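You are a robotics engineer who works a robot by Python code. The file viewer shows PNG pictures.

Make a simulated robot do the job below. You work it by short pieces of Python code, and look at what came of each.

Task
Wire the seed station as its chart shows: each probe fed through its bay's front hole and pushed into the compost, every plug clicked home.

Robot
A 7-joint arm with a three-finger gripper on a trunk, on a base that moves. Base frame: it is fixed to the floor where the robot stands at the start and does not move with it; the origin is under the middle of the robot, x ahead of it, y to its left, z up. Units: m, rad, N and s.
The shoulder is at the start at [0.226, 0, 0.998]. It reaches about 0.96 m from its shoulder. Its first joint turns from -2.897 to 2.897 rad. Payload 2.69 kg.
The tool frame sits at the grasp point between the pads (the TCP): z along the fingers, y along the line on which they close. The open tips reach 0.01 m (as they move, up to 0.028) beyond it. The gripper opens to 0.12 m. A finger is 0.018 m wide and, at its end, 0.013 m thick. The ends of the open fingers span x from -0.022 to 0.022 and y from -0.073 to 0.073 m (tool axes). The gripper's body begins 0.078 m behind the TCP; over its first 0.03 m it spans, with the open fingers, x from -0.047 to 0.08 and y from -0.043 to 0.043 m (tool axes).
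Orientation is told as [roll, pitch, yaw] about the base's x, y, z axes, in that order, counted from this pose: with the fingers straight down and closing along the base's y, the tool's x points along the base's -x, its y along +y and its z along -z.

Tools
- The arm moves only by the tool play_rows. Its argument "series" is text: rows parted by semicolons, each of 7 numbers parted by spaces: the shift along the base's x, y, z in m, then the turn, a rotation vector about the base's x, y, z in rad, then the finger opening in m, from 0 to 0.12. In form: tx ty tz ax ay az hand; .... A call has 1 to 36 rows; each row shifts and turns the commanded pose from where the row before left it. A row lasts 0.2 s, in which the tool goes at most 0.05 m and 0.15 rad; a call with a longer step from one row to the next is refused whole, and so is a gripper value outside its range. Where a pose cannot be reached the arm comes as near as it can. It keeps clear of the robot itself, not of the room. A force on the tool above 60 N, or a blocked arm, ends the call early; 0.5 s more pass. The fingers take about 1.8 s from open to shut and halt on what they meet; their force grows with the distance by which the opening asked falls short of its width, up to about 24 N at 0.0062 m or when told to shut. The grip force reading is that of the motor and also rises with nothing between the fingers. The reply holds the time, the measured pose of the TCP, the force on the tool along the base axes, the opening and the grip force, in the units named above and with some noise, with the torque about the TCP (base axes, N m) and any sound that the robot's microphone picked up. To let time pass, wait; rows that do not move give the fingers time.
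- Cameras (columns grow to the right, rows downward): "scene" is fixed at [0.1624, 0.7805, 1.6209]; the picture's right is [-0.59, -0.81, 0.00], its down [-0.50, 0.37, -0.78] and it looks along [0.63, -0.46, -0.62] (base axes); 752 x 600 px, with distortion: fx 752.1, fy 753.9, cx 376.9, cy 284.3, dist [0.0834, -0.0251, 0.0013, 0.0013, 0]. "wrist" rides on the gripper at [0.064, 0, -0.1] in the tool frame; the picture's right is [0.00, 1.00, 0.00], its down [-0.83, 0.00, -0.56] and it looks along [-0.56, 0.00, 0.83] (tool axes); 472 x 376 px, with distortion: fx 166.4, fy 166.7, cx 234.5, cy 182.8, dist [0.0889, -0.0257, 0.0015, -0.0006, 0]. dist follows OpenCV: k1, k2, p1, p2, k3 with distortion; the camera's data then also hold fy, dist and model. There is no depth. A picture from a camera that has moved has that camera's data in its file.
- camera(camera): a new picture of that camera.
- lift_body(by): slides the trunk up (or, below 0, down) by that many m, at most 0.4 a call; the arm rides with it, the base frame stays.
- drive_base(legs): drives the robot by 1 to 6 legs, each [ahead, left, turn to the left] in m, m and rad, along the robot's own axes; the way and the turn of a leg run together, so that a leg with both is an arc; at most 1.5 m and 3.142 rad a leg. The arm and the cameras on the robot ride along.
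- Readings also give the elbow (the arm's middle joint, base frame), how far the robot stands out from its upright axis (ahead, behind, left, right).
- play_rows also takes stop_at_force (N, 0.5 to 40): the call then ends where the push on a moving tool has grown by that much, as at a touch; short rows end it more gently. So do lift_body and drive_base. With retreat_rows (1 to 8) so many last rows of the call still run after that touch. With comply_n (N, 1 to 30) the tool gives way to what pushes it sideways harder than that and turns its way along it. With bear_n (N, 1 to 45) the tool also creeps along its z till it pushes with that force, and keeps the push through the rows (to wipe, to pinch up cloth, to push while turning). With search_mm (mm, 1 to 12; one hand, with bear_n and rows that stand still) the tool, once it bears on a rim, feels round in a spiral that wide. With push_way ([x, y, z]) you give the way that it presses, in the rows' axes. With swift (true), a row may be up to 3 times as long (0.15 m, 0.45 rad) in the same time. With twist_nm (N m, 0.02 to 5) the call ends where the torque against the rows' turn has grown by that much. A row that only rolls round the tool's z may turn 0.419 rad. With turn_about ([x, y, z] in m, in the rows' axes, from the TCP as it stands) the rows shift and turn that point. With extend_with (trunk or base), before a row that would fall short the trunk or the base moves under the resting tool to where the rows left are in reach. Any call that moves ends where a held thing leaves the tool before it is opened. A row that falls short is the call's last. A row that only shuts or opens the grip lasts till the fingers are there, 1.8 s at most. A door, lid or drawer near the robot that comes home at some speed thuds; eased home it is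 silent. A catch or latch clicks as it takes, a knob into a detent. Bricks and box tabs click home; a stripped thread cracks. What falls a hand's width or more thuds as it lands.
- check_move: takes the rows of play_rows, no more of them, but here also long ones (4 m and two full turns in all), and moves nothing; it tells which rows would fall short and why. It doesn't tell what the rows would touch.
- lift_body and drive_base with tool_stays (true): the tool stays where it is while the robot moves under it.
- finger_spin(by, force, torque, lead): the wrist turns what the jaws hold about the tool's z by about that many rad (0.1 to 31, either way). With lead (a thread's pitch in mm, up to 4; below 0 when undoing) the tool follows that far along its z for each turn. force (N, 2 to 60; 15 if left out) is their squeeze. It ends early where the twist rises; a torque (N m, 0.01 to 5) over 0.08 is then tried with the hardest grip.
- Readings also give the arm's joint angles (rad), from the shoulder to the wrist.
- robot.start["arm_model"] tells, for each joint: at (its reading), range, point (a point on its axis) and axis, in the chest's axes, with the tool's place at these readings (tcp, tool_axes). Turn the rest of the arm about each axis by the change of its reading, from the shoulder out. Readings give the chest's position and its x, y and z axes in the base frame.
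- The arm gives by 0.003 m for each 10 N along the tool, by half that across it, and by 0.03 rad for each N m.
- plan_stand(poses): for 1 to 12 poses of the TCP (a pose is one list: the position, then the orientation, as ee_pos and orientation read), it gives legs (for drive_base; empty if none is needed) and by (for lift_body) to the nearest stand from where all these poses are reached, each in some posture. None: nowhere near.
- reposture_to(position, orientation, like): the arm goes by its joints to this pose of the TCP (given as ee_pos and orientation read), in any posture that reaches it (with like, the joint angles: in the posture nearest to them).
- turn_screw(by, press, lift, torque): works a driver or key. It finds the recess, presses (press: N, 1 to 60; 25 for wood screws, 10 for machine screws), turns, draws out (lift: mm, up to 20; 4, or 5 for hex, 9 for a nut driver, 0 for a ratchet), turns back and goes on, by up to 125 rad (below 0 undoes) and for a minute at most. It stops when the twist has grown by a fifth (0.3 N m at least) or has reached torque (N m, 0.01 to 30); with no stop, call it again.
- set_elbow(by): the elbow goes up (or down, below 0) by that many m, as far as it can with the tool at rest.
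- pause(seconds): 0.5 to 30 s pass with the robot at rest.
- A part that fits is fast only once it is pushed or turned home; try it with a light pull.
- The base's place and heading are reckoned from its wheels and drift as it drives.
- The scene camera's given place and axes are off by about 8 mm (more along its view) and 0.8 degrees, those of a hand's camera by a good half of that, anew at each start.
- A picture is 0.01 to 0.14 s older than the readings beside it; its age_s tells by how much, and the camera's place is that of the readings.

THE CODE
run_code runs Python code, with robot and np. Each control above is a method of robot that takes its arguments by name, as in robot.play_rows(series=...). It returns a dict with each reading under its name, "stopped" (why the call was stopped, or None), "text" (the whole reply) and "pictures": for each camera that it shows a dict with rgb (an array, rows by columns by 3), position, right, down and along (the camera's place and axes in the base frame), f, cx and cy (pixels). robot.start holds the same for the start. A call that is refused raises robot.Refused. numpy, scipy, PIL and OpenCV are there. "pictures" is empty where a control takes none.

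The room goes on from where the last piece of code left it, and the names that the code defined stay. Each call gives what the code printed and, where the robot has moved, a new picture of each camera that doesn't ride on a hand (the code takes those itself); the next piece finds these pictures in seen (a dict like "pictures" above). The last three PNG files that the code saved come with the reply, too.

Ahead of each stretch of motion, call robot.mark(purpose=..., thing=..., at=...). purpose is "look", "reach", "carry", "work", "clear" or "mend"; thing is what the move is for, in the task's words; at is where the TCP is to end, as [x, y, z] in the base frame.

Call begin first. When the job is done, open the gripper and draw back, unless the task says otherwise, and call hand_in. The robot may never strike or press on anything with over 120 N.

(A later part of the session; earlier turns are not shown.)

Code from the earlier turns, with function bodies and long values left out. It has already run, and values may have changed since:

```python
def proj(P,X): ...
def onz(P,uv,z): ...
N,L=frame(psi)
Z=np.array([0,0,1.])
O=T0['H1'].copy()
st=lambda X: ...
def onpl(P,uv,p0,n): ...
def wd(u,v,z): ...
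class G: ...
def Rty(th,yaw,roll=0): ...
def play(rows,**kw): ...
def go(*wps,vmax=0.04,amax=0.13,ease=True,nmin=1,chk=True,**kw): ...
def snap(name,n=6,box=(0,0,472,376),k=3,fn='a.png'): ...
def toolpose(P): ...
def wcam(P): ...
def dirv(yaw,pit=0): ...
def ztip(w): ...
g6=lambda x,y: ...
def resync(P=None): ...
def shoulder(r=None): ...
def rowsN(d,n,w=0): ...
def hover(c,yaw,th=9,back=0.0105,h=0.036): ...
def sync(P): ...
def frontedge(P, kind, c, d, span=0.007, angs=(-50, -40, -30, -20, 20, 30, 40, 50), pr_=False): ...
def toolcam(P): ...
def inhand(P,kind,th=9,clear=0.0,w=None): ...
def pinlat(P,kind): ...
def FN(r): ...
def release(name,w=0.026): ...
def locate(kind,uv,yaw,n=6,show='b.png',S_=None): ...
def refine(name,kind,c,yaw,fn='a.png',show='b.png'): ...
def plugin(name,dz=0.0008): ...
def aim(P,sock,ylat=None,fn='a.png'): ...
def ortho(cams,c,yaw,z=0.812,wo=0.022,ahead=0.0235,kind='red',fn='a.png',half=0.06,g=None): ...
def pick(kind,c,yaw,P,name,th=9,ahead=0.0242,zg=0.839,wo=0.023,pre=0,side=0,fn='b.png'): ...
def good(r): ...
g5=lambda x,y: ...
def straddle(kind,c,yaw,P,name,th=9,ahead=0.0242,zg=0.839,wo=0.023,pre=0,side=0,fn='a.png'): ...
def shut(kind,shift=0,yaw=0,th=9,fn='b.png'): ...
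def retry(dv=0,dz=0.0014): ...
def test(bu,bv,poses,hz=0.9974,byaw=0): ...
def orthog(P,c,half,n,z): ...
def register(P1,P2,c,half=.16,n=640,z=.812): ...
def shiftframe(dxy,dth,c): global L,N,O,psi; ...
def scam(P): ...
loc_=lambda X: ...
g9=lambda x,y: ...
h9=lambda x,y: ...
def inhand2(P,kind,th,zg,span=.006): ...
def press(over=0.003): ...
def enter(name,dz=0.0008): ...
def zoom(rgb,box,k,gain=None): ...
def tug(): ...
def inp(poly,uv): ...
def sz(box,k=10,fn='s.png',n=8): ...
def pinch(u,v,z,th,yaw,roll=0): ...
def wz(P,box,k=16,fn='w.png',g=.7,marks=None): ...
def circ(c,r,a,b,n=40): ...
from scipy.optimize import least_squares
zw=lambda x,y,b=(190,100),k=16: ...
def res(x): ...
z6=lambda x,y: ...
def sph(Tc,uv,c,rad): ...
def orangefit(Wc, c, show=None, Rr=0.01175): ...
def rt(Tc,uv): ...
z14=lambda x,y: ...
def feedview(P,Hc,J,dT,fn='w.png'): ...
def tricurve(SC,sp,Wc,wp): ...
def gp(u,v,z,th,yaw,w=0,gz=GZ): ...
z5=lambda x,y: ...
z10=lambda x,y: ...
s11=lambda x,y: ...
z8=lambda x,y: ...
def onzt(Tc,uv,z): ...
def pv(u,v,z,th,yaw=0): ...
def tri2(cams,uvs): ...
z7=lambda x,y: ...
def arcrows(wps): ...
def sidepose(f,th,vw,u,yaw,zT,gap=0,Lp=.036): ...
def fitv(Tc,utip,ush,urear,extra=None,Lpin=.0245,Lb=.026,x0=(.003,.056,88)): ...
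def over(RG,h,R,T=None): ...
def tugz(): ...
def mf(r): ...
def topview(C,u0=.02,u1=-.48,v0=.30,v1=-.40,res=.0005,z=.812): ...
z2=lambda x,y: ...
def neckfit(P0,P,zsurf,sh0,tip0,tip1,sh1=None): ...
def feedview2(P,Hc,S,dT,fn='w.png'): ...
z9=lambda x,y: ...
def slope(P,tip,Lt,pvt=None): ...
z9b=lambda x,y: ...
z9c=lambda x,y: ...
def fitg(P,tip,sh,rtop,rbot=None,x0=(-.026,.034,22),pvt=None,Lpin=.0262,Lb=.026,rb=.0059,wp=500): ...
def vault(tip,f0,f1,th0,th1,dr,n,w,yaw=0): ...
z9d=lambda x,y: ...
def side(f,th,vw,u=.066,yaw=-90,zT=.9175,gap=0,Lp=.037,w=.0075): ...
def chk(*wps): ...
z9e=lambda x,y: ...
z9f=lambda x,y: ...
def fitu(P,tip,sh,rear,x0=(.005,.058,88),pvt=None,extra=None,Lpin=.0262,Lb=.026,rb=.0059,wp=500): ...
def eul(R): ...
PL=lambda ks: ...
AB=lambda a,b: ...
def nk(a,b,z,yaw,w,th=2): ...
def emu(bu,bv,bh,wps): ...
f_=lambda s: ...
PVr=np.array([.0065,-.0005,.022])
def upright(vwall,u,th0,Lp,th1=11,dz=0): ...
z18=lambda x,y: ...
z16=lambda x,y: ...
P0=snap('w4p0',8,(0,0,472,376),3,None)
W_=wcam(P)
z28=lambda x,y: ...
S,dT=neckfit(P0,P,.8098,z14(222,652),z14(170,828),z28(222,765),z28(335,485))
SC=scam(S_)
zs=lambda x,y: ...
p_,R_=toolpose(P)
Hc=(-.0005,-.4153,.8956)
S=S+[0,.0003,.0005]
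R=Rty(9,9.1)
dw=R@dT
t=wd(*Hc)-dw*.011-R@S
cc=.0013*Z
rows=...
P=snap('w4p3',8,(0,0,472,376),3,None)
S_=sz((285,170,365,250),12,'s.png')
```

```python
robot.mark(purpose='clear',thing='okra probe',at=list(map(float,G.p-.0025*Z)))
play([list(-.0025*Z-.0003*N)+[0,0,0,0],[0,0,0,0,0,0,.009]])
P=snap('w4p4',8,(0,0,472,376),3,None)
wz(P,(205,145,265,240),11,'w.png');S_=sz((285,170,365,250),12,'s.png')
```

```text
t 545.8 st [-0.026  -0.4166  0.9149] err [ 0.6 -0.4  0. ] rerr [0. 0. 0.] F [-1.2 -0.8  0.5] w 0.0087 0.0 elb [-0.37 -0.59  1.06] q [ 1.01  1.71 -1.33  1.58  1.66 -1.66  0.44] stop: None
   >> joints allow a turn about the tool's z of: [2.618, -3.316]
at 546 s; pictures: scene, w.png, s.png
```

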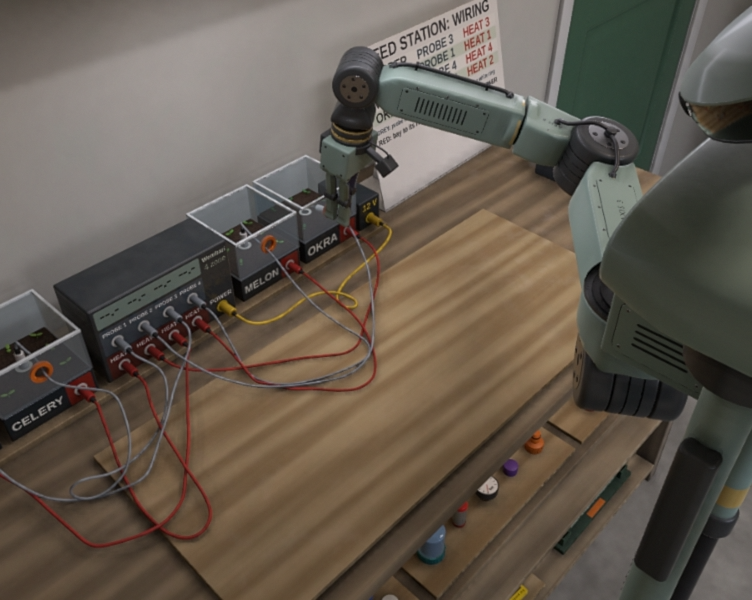

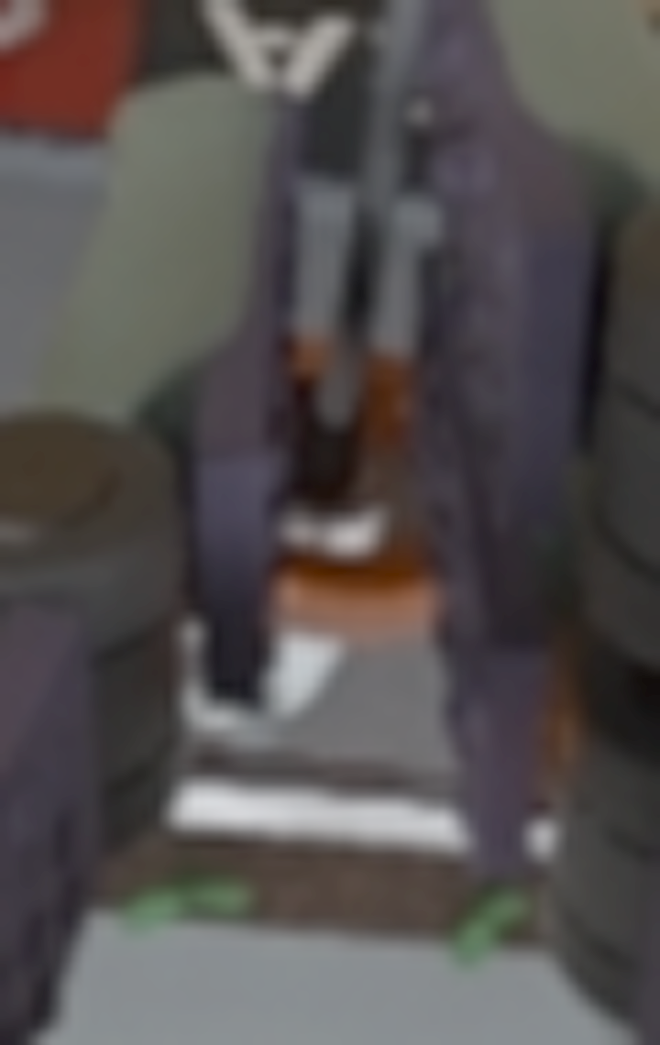

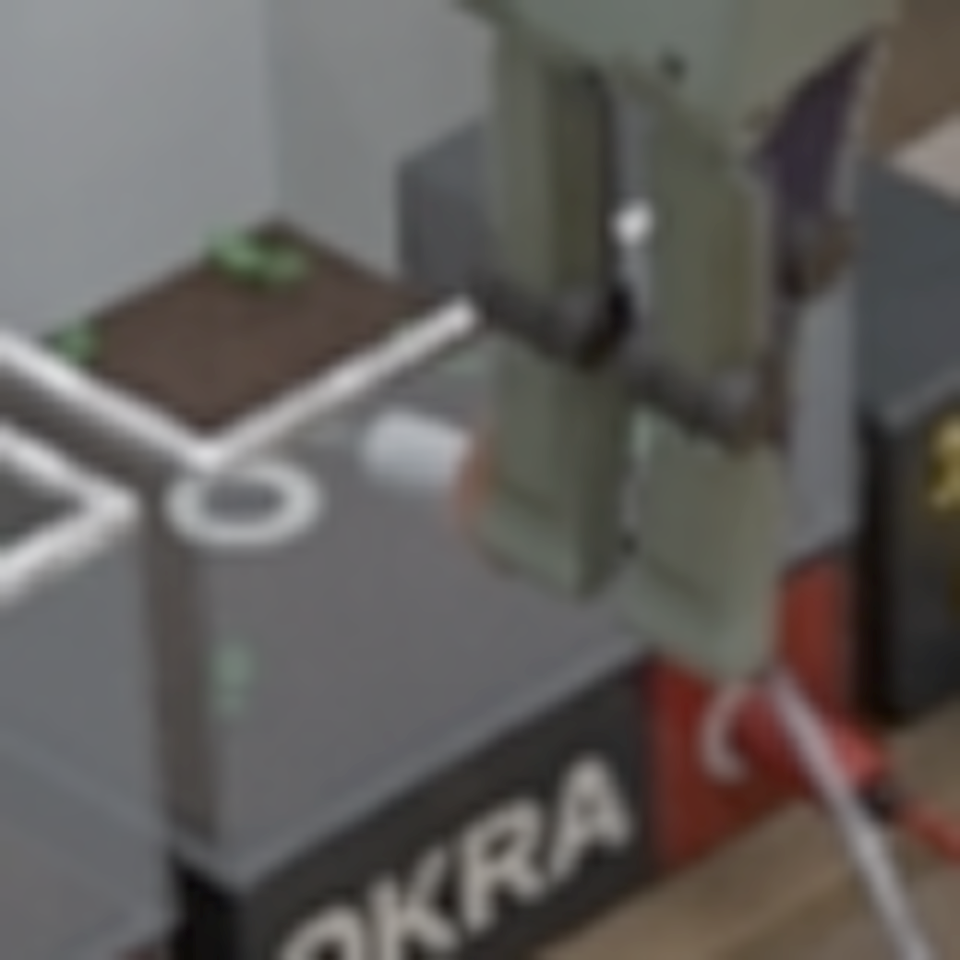

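```python
tgt=wd(.008,-.416,.963);R=Rty(2,-8)
wps=[(wd(-.028,-.4165,.922),Rty(9,9),.016),(wd(-.029,-.416,.94),Rty(8,7),.022),(wd(-.02,-.416,.963),Rty(5,1),.026),(tgt,R,.03)]
print(chk(*wps))
robot.mark(purpose='reach',thing='okra probe',at=list(map(float,tgt)))
go(*wps,vmax=.025)
P=snap('w4p5',8,(0,0,472,376),3,'a.png')
wz(P,(190,120,290,250),9,'w.png');S_=sz((285,170,365,250),12,'s.png')
```

```text
every row is in reach
t 547.4 st [ 0.0091 -0.4164  0.9642] err [ 1.2 -0.2  1.2] rerr [-0.2  0.2  0.5] F [1.  0.5 0.4] w 0.0298 0.1 elb [-0.33 -0.54  1.1 ] q [ 0.81  1.83 -1.37  1.22  1.73 -1.82  0.59] stop: None
   >> joints allow a turn about the tool's z of: [2.443, -3.491]
at 548 s; pictures: scene, a.png, w.png, s.png
```

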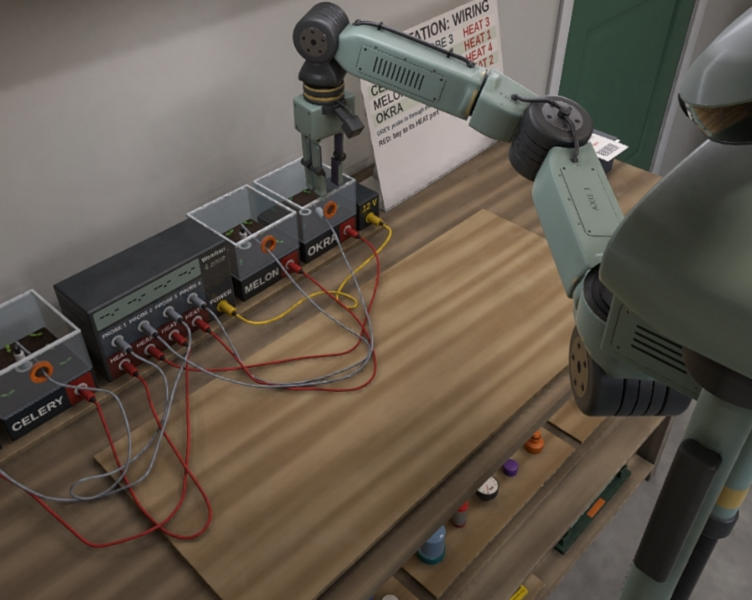

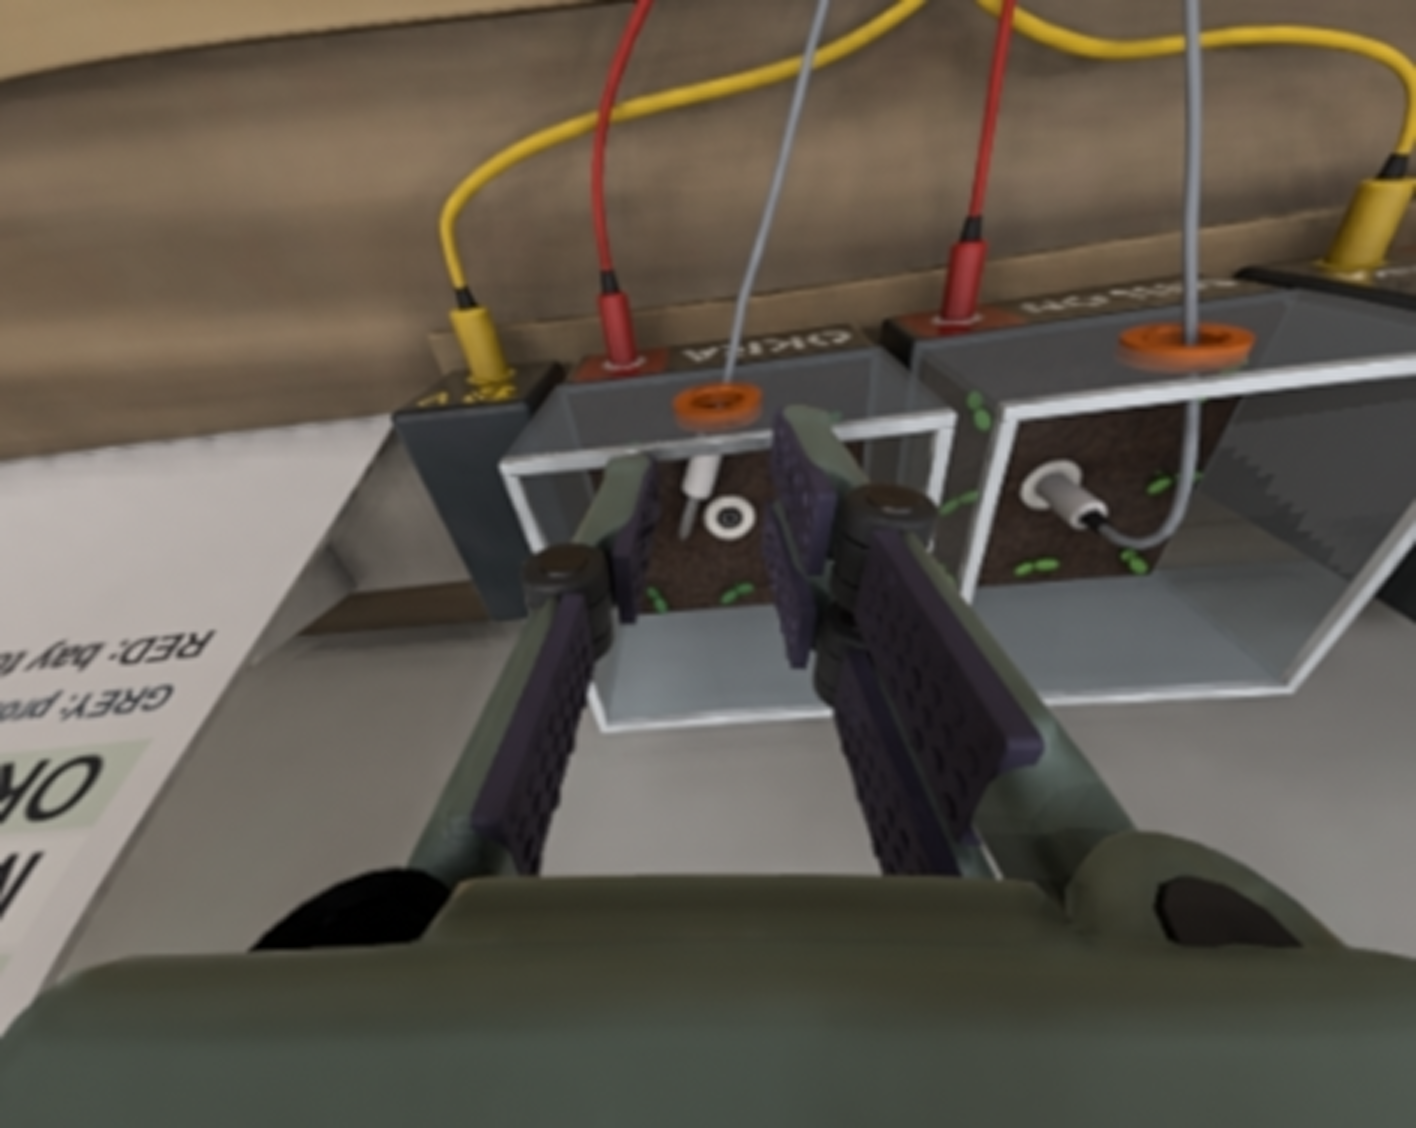

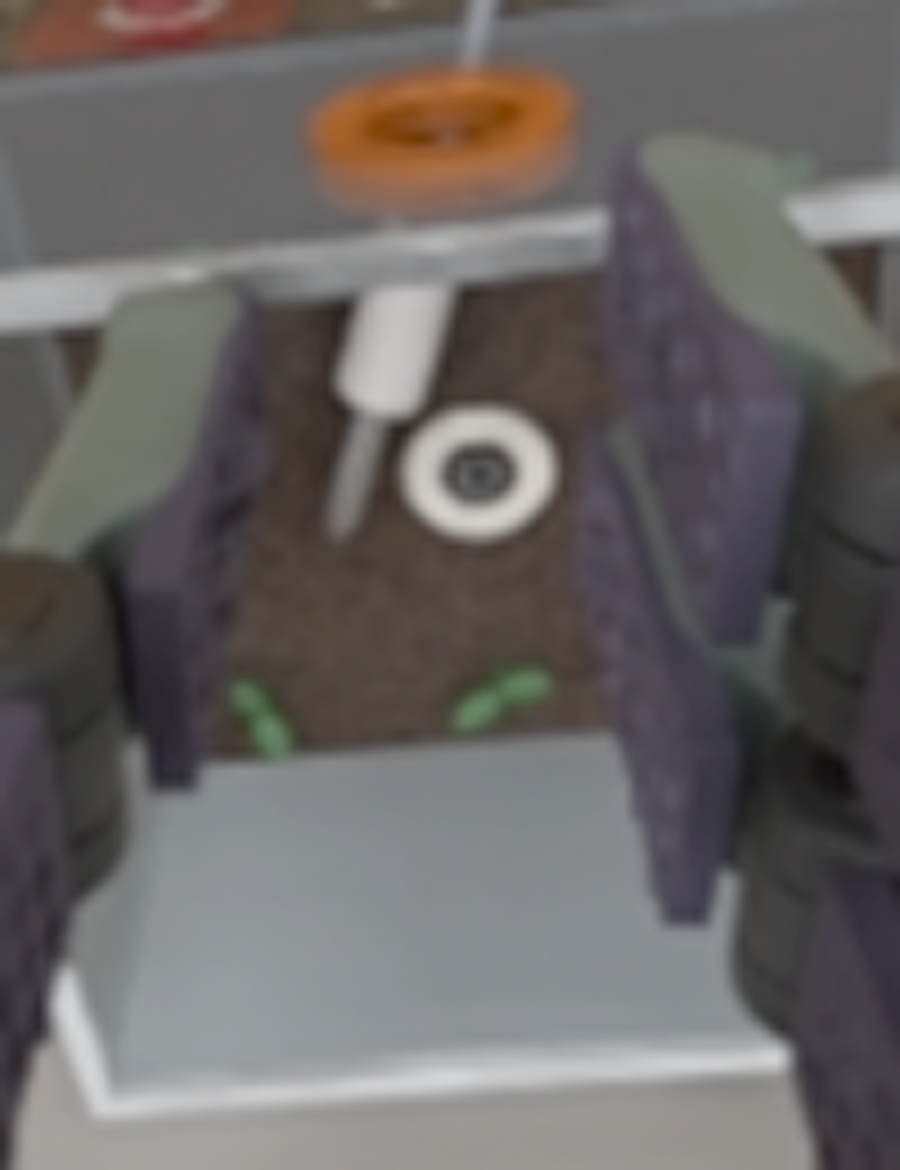

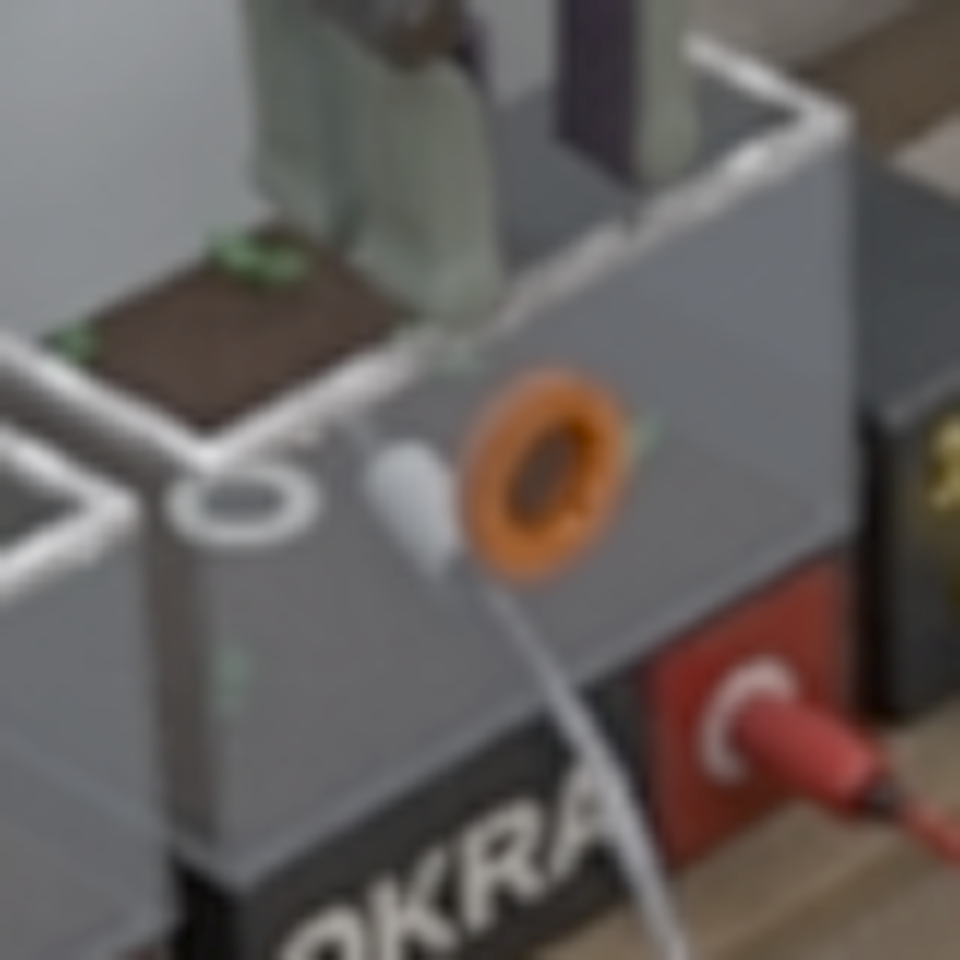

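```python
W_=wcam(P);SC=scam(S_);zs=lambda x,y:zw(x,y,(285,170),12)
for n,a,b in [('tip',(338,545),(335,410)),('ring',(479,472),(244,502)),('hole',(445,122),(552,478))]:
    X=tri2([W_,SC],[z9(*a),zs(*b)]);print(n,st(X),(proj(W_,X)[0]-z9(*a)).round(1))
o1,d1=rt(SC,zs(398,478));f_=lambda s:proj(W_,o1+d1*s[0]+.0059*Z)[0]-z9(377,418)
o=least_squares(f_,[np.linalg.norm(wd(.028,-.42,.87)-o1)/np.linalg.norm(d1)]);print('shoulder',st(o1+d1*o.x[0]),o.fun)
print('exit',st(onpl(SC,zs(490,592),O+.002*N,N)))
print('rim inner',st(onz(W_,z9(420,285),.9265)),st(onz(W_,z9(580,273),.9265)))
S_=sz((300,190,350,240),20,'s.png',n=16)
```

```text
tip [ 0.0724 -0.4382  0.8649] [-0.6 -0.9]
ring [ 0.0651 -0.4144  0.8623] [0.  0.1]
hole [-0.0014 -0.414   0.8969] [-0.2 -0.3]
shoulder [ 0.0462 -0.4281  0.8685] [-0.3405 -0.4831]
exit [ 0.002  -0.4046  0.8804]
rim inner [ 0.004  -0.4174  0.9265] [ 0.0046 -0.4022  0.9265]
at 548 s; pictures: s.png
```

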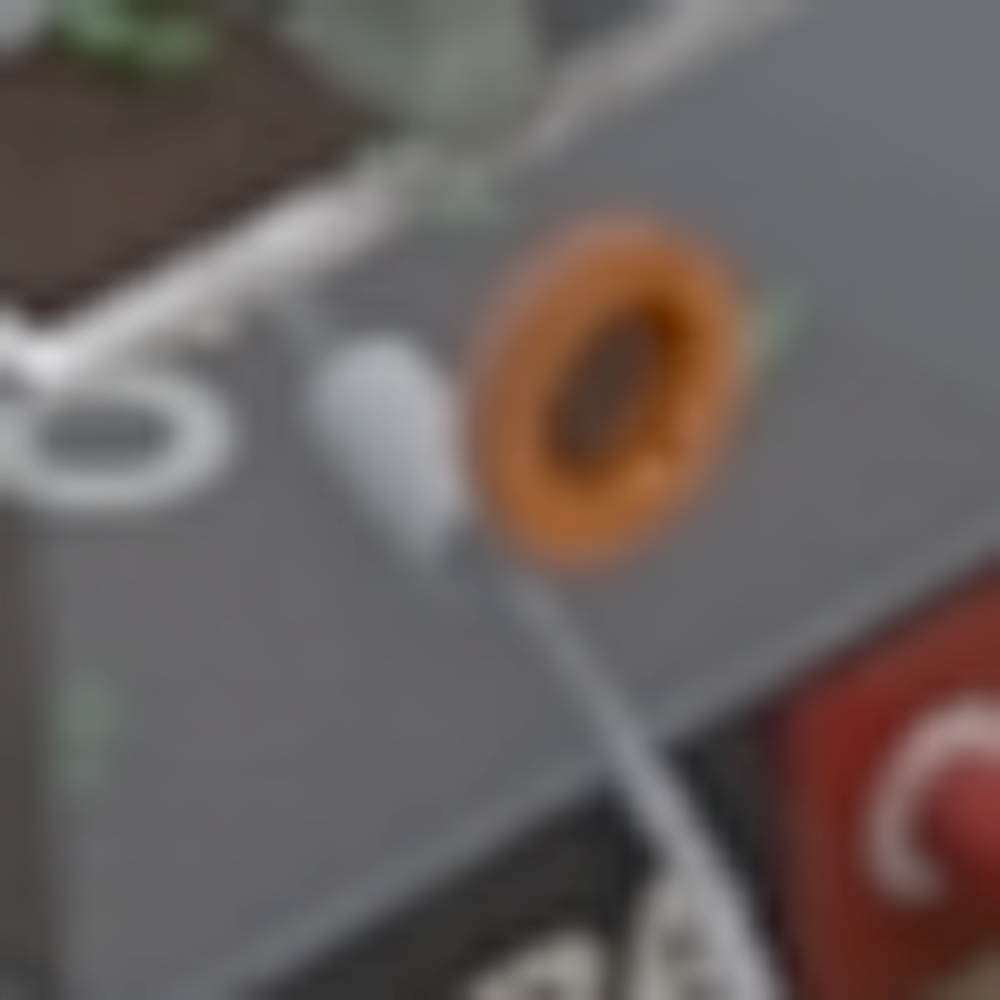

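```python
R=Rty(3,-21);f=dirv(-21)
sh=wd(.0462,-.4281,.868);gpt=sh-.002*f
tgt=gpt-R@np.array([0,-.0006,.023]);tgt[2]=.8908
robot.mark(purpose='mend',thing='okra probe',at=list(map(float,tgt)))
go((tgt+.062*Z-.004*N,R,.025),(tgt+.026*Z,R,.022),vmax=.022)
P=snap('w4p6',8,(0,0,472,376),3,'a.png')
wz(P,(190,110,290,240),9,'w.png')
```

```text
t 549.7 st [ 0.0424 -0.4283  0.9176] err [-0.7 -2.   0.8] rerr [-0.1 -0.   0.1] F [ 1.1  0.6 -0.3] w 0.022 0.1 elb [-0.31 -0.52  1.08] q [ 0.75  1.78 -1.44  1.11  1.66 -1.74  0.74] stop: None
   >> joints allow a turn about the tool's z of: [2.269, -3.665]
at 550 s; pictures: scene, a.png, w.png
```

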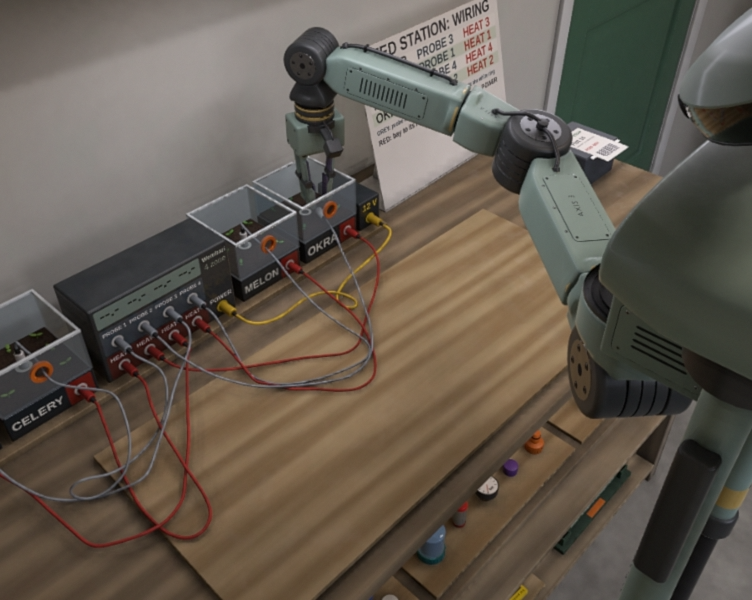

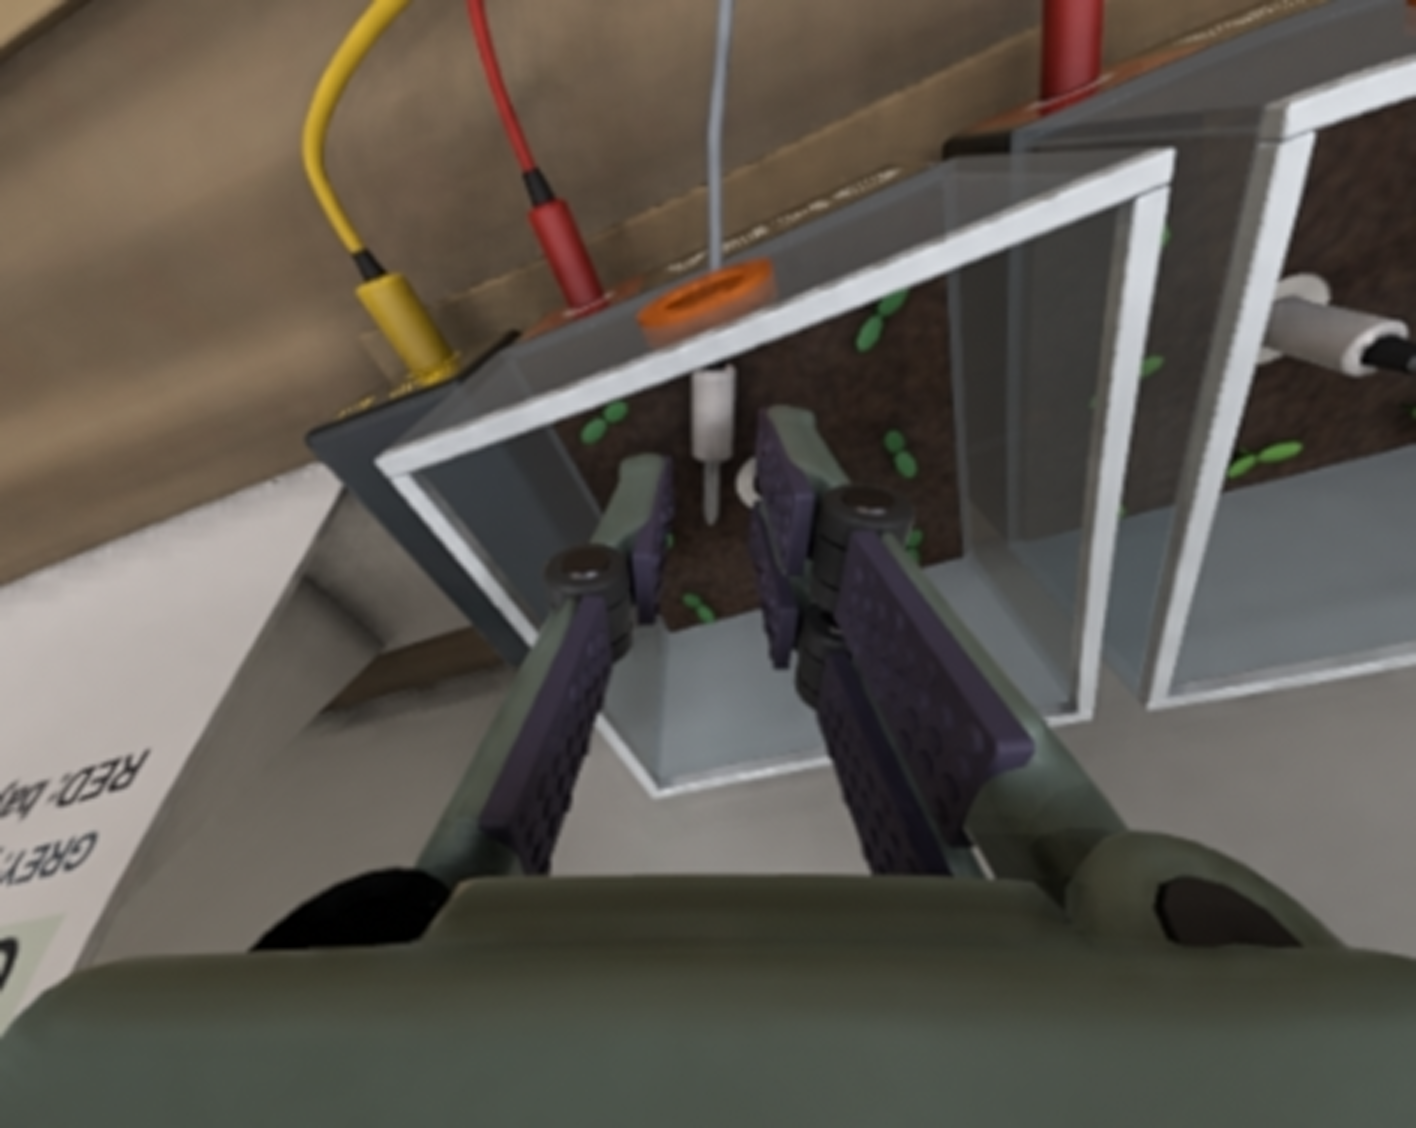

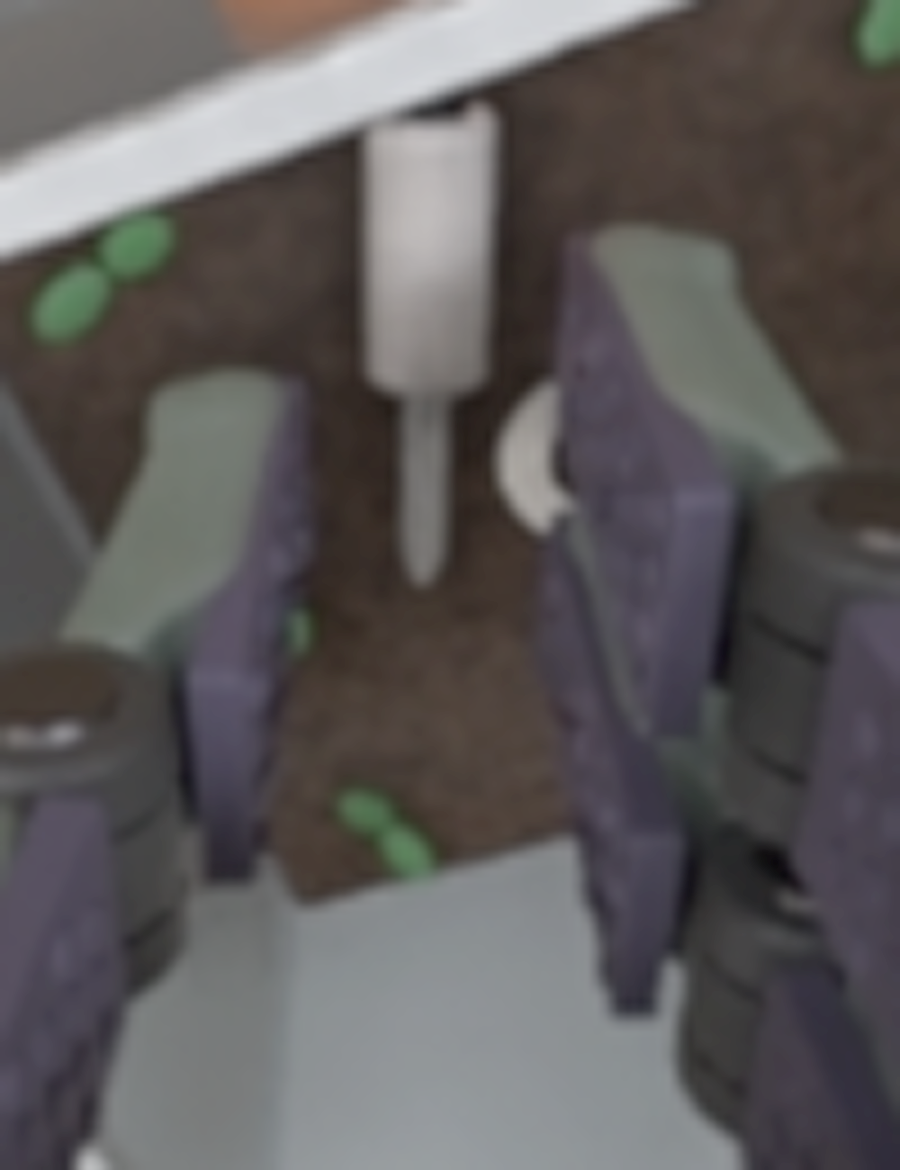

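```python
E_=wcam(P);print('tri sh',st(tri2([W_,E_],[z9(377,418),z9b(428,395)])),'tri tip',st(tri2([W_,E_],[z9(338,545),z9b(424,590)])))
sh=onz(E_,z9b(428,395),.8737);print(st(sh));dp=sync(P)
gpt=sh-.002*f+[dp[0],dp[1],0];tgt=gpt-R@np.array([0,-.0004,.023]);tgt[2]=.8905;print(st(tgt),st(G.p))
r=go((tgt+.006*Z,R,.0205),(tgt,R,.02),vmax=.008,stop_at_force=3)
r=play([[0,0,0,0,0,0,.0075]])
P=snap('w4p7',8,(0,0,472,376),3,None)
wz(P,(190,80,290,210),9,'w.png')
```

```text
tri sh [ 0.0309 -0.4251  0.9026] tri tip [ 0.0549 -0.4338  0.8926]
[ 0.0444 -0.4292  0.8737]
[ 0.0418 -0.427   0.8905] [ 0.043  -0.4278  0.9172]
t 551.4 st [ 0.0428 -0.4256  0.8903] err [ 0.7  1.5 -0.2] rerr [-0.1 -0.   0.1] F [-0.1  0.3  1.4] w 0.0201 0.1 elb [-0.31 -0.53  1.06] q [ 0.76  1.74 -1.45  1.15  1.64 -1.71  0.77] stop: None
   >> joints allow a turn about the tool's z of: [2.269, -3.665]
t 552.1 st [ 0.0418 -0.4268  0.8915] err [0.  0.1 1. ] rerr [0.  0.2 0.1] F [-0.5 -0.2 -0.5] w 0.011 11.4 elb [-0.31 -0.53  1.06] q [ 0.77  1.74 -1.45  1.16  1.64 -1.71  0.77] stop: None
   >> mean force: [0.2, 0.47, 1.35]
   >> joints allow a turn about the tool's z of: [2.269, -3.665]
at 552 s; pictures: scene, w.png
```

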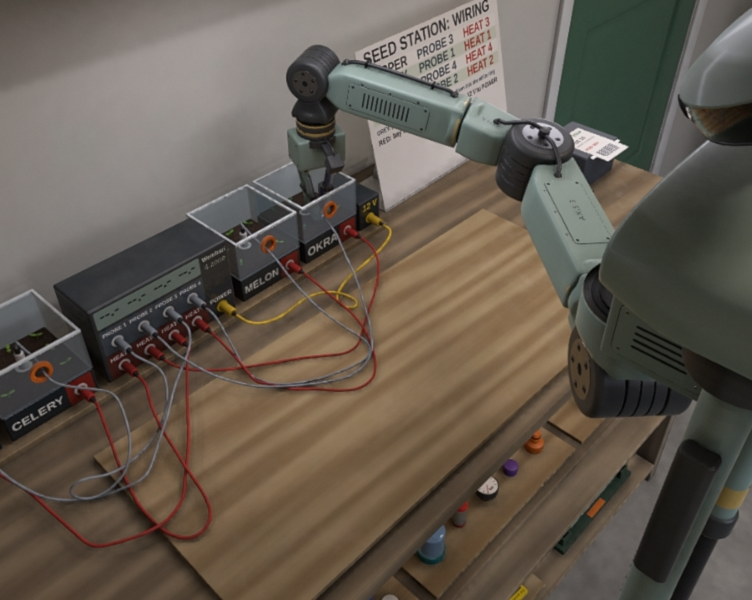

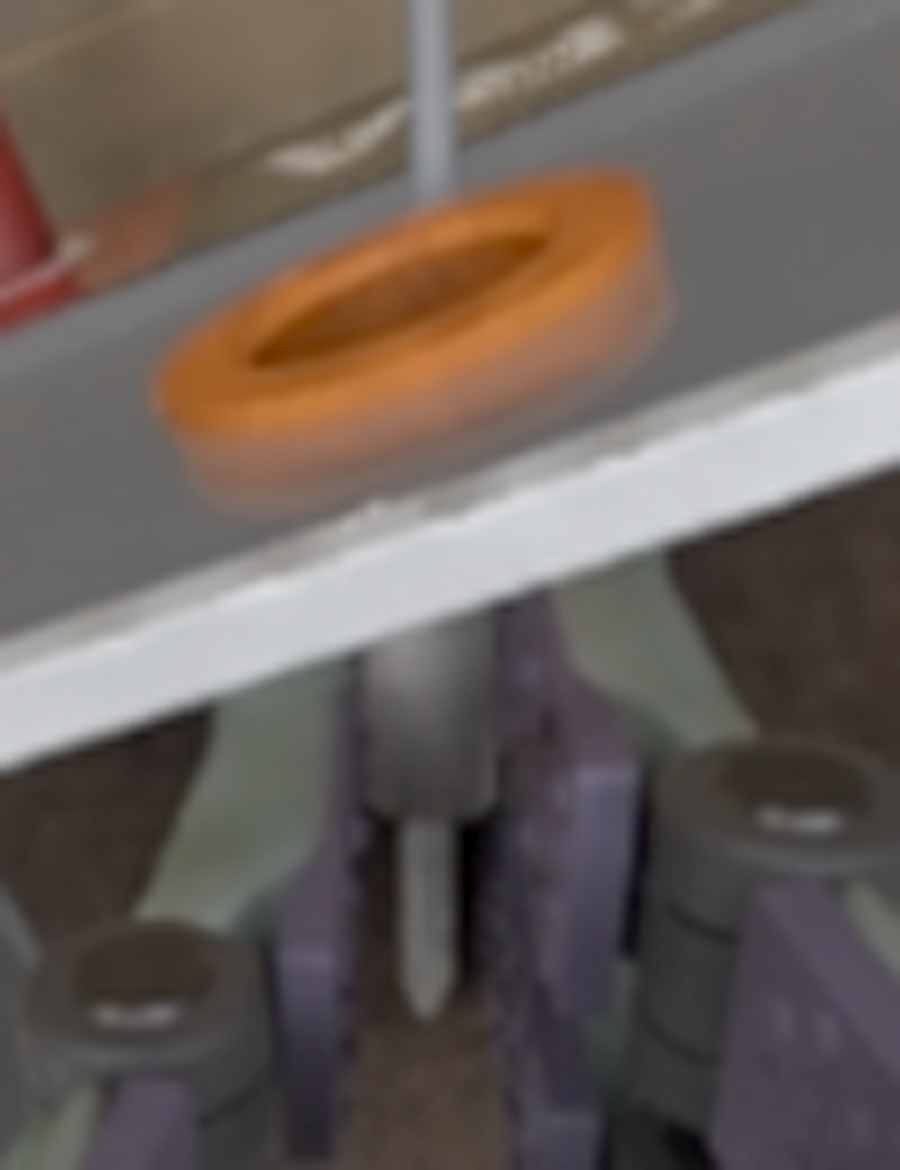

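```python
import inspect
print(st(G.p), G.w, PVr)
```

```text
[ 0.0418 -0.427   0.8905] 0.0075 [ 0.0065 -0.0005  0.022 ]
at 552 s; pictures: none, as the robot has not moved
```

```python
P=snap('ok_r0',k=3)
S=sz((270,150,400,260),8)
wz(P,(170,20,310,200),7);
```

```text
at 552 s; pictures: a.png, s.png, w.png
```

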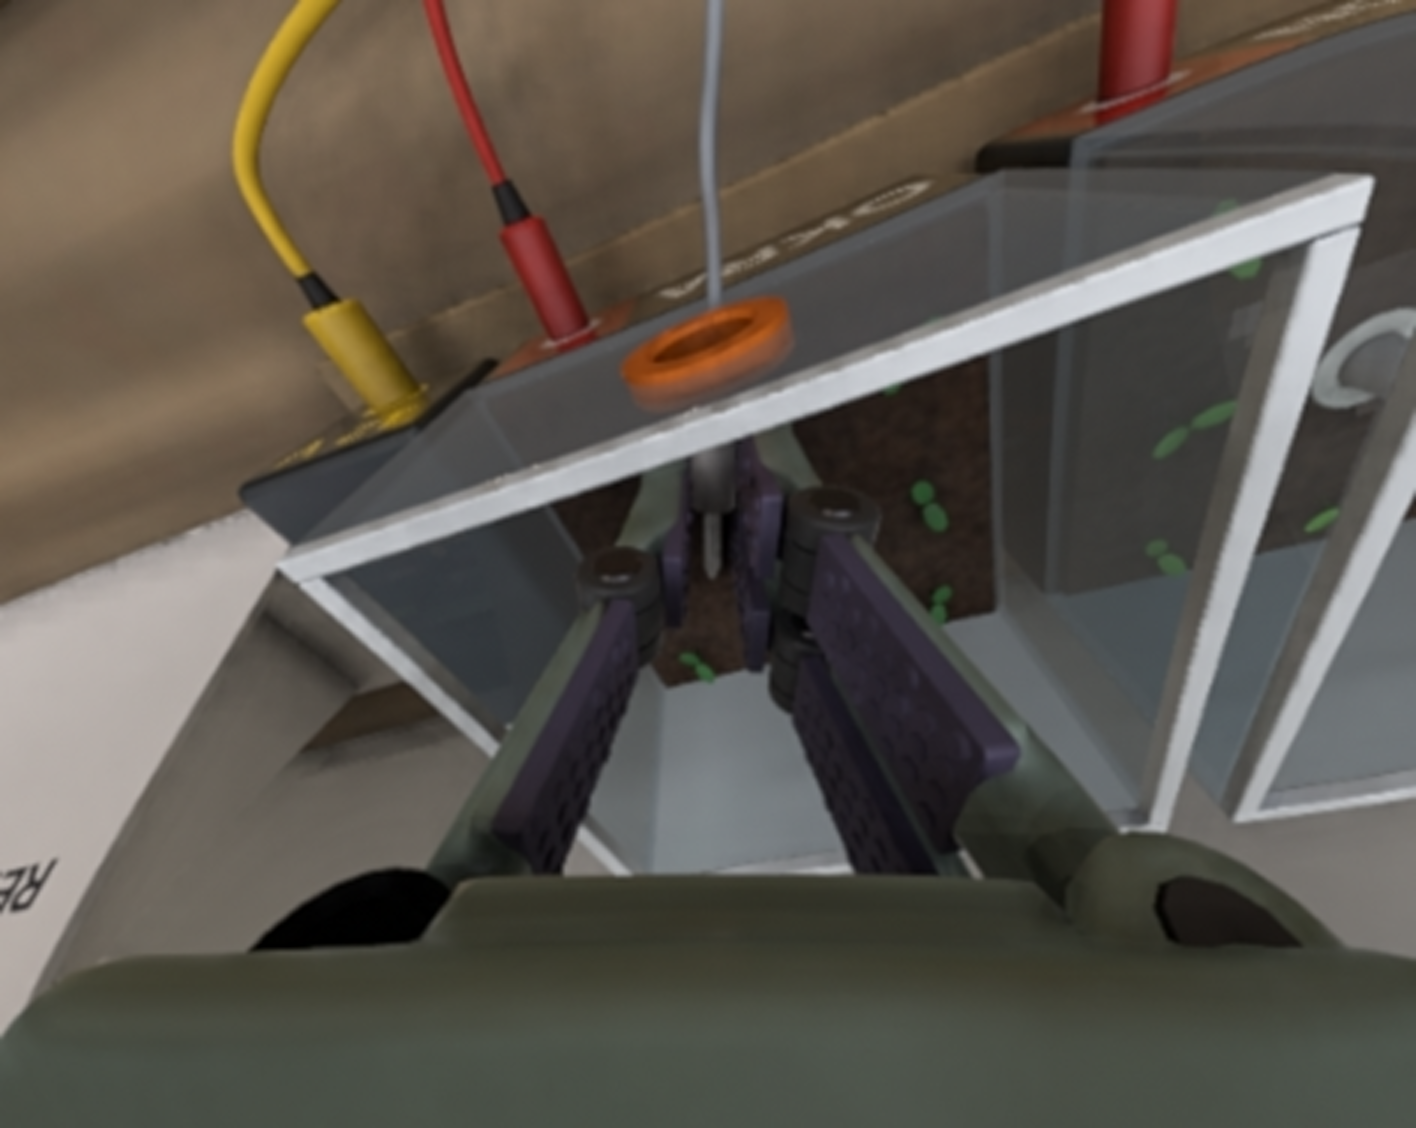

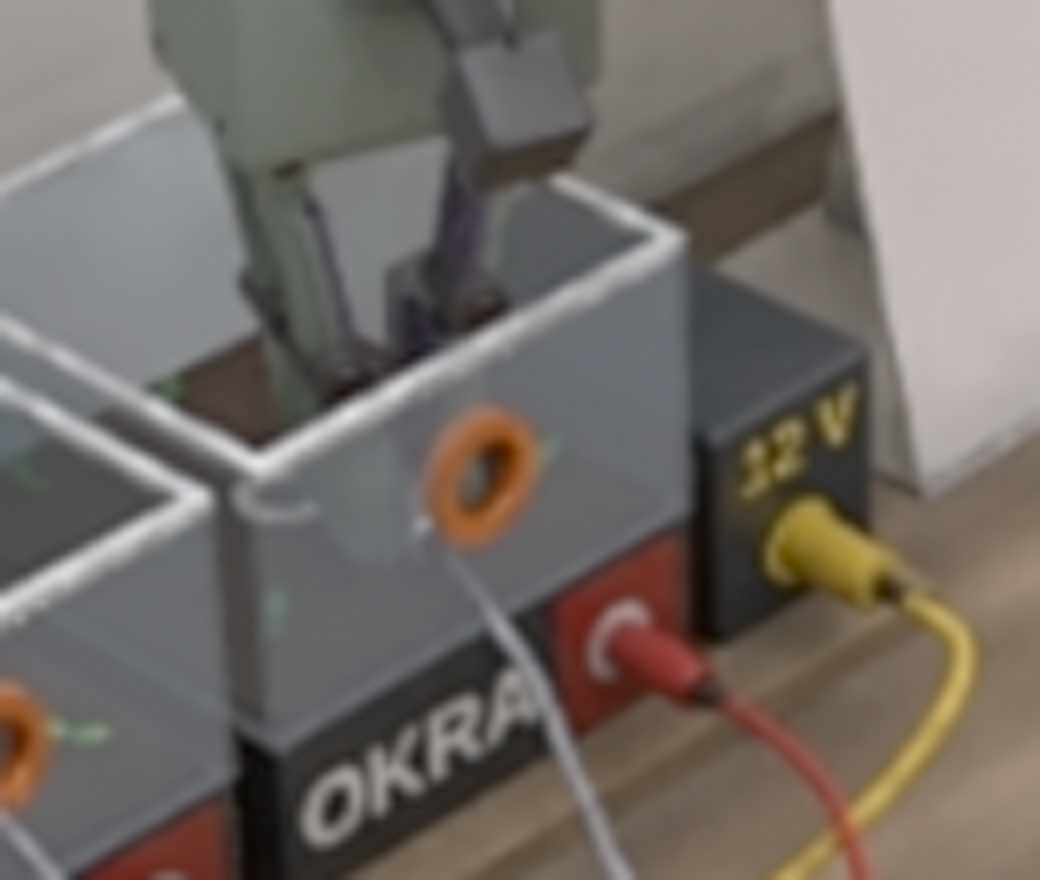

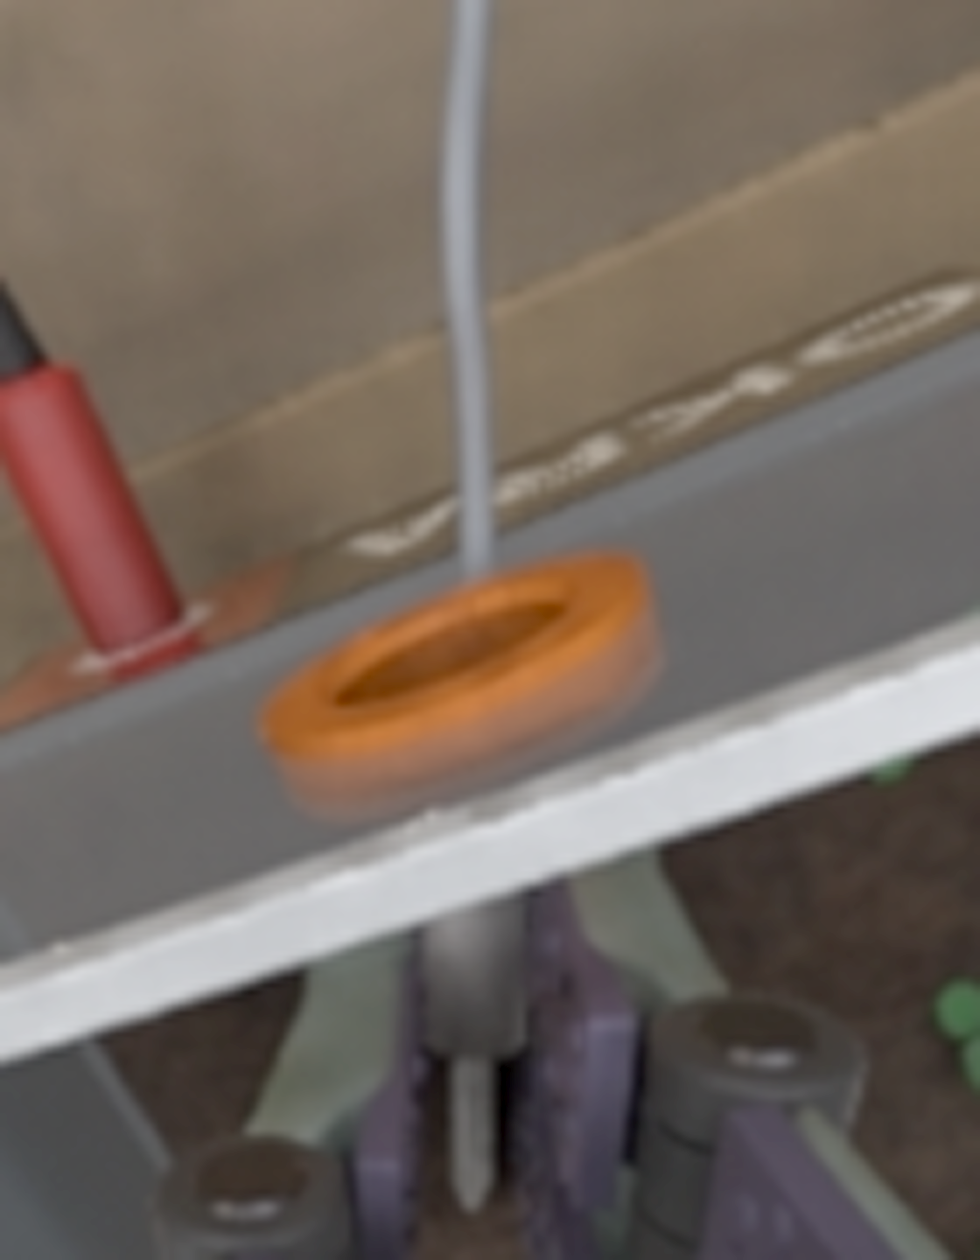

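```python
tg=wd(.0418,-.430,.9195)
robot.mark(purpose='mend',thing='OKRA probe',at=tg.tolist())
go((tg,G.R,.0075),stop_at_force=6)
P=snap('ok_r1',k=3)
S=sz((285,170,365,250),12)
wz(P,(190,60,290,200),9);
```

```text
t 553.8 st [ 0.042  -0.4286  0.9199] err [-0.1  1.4  0.4] rerr [0.  0.2 0.1] F [-1.8  1.5 -2.1] w 0.011 11.0 elb [-0.31 -0.53  1.07] q [ 0.75  1.78 -1.44  1.12  1.66 -1.74  0.74] stop: None
   >> joints allow a turn about the tool's z of: [2.269, -3.665]
at 554 s; pictures: scene, a.png, s.png, w.png
```

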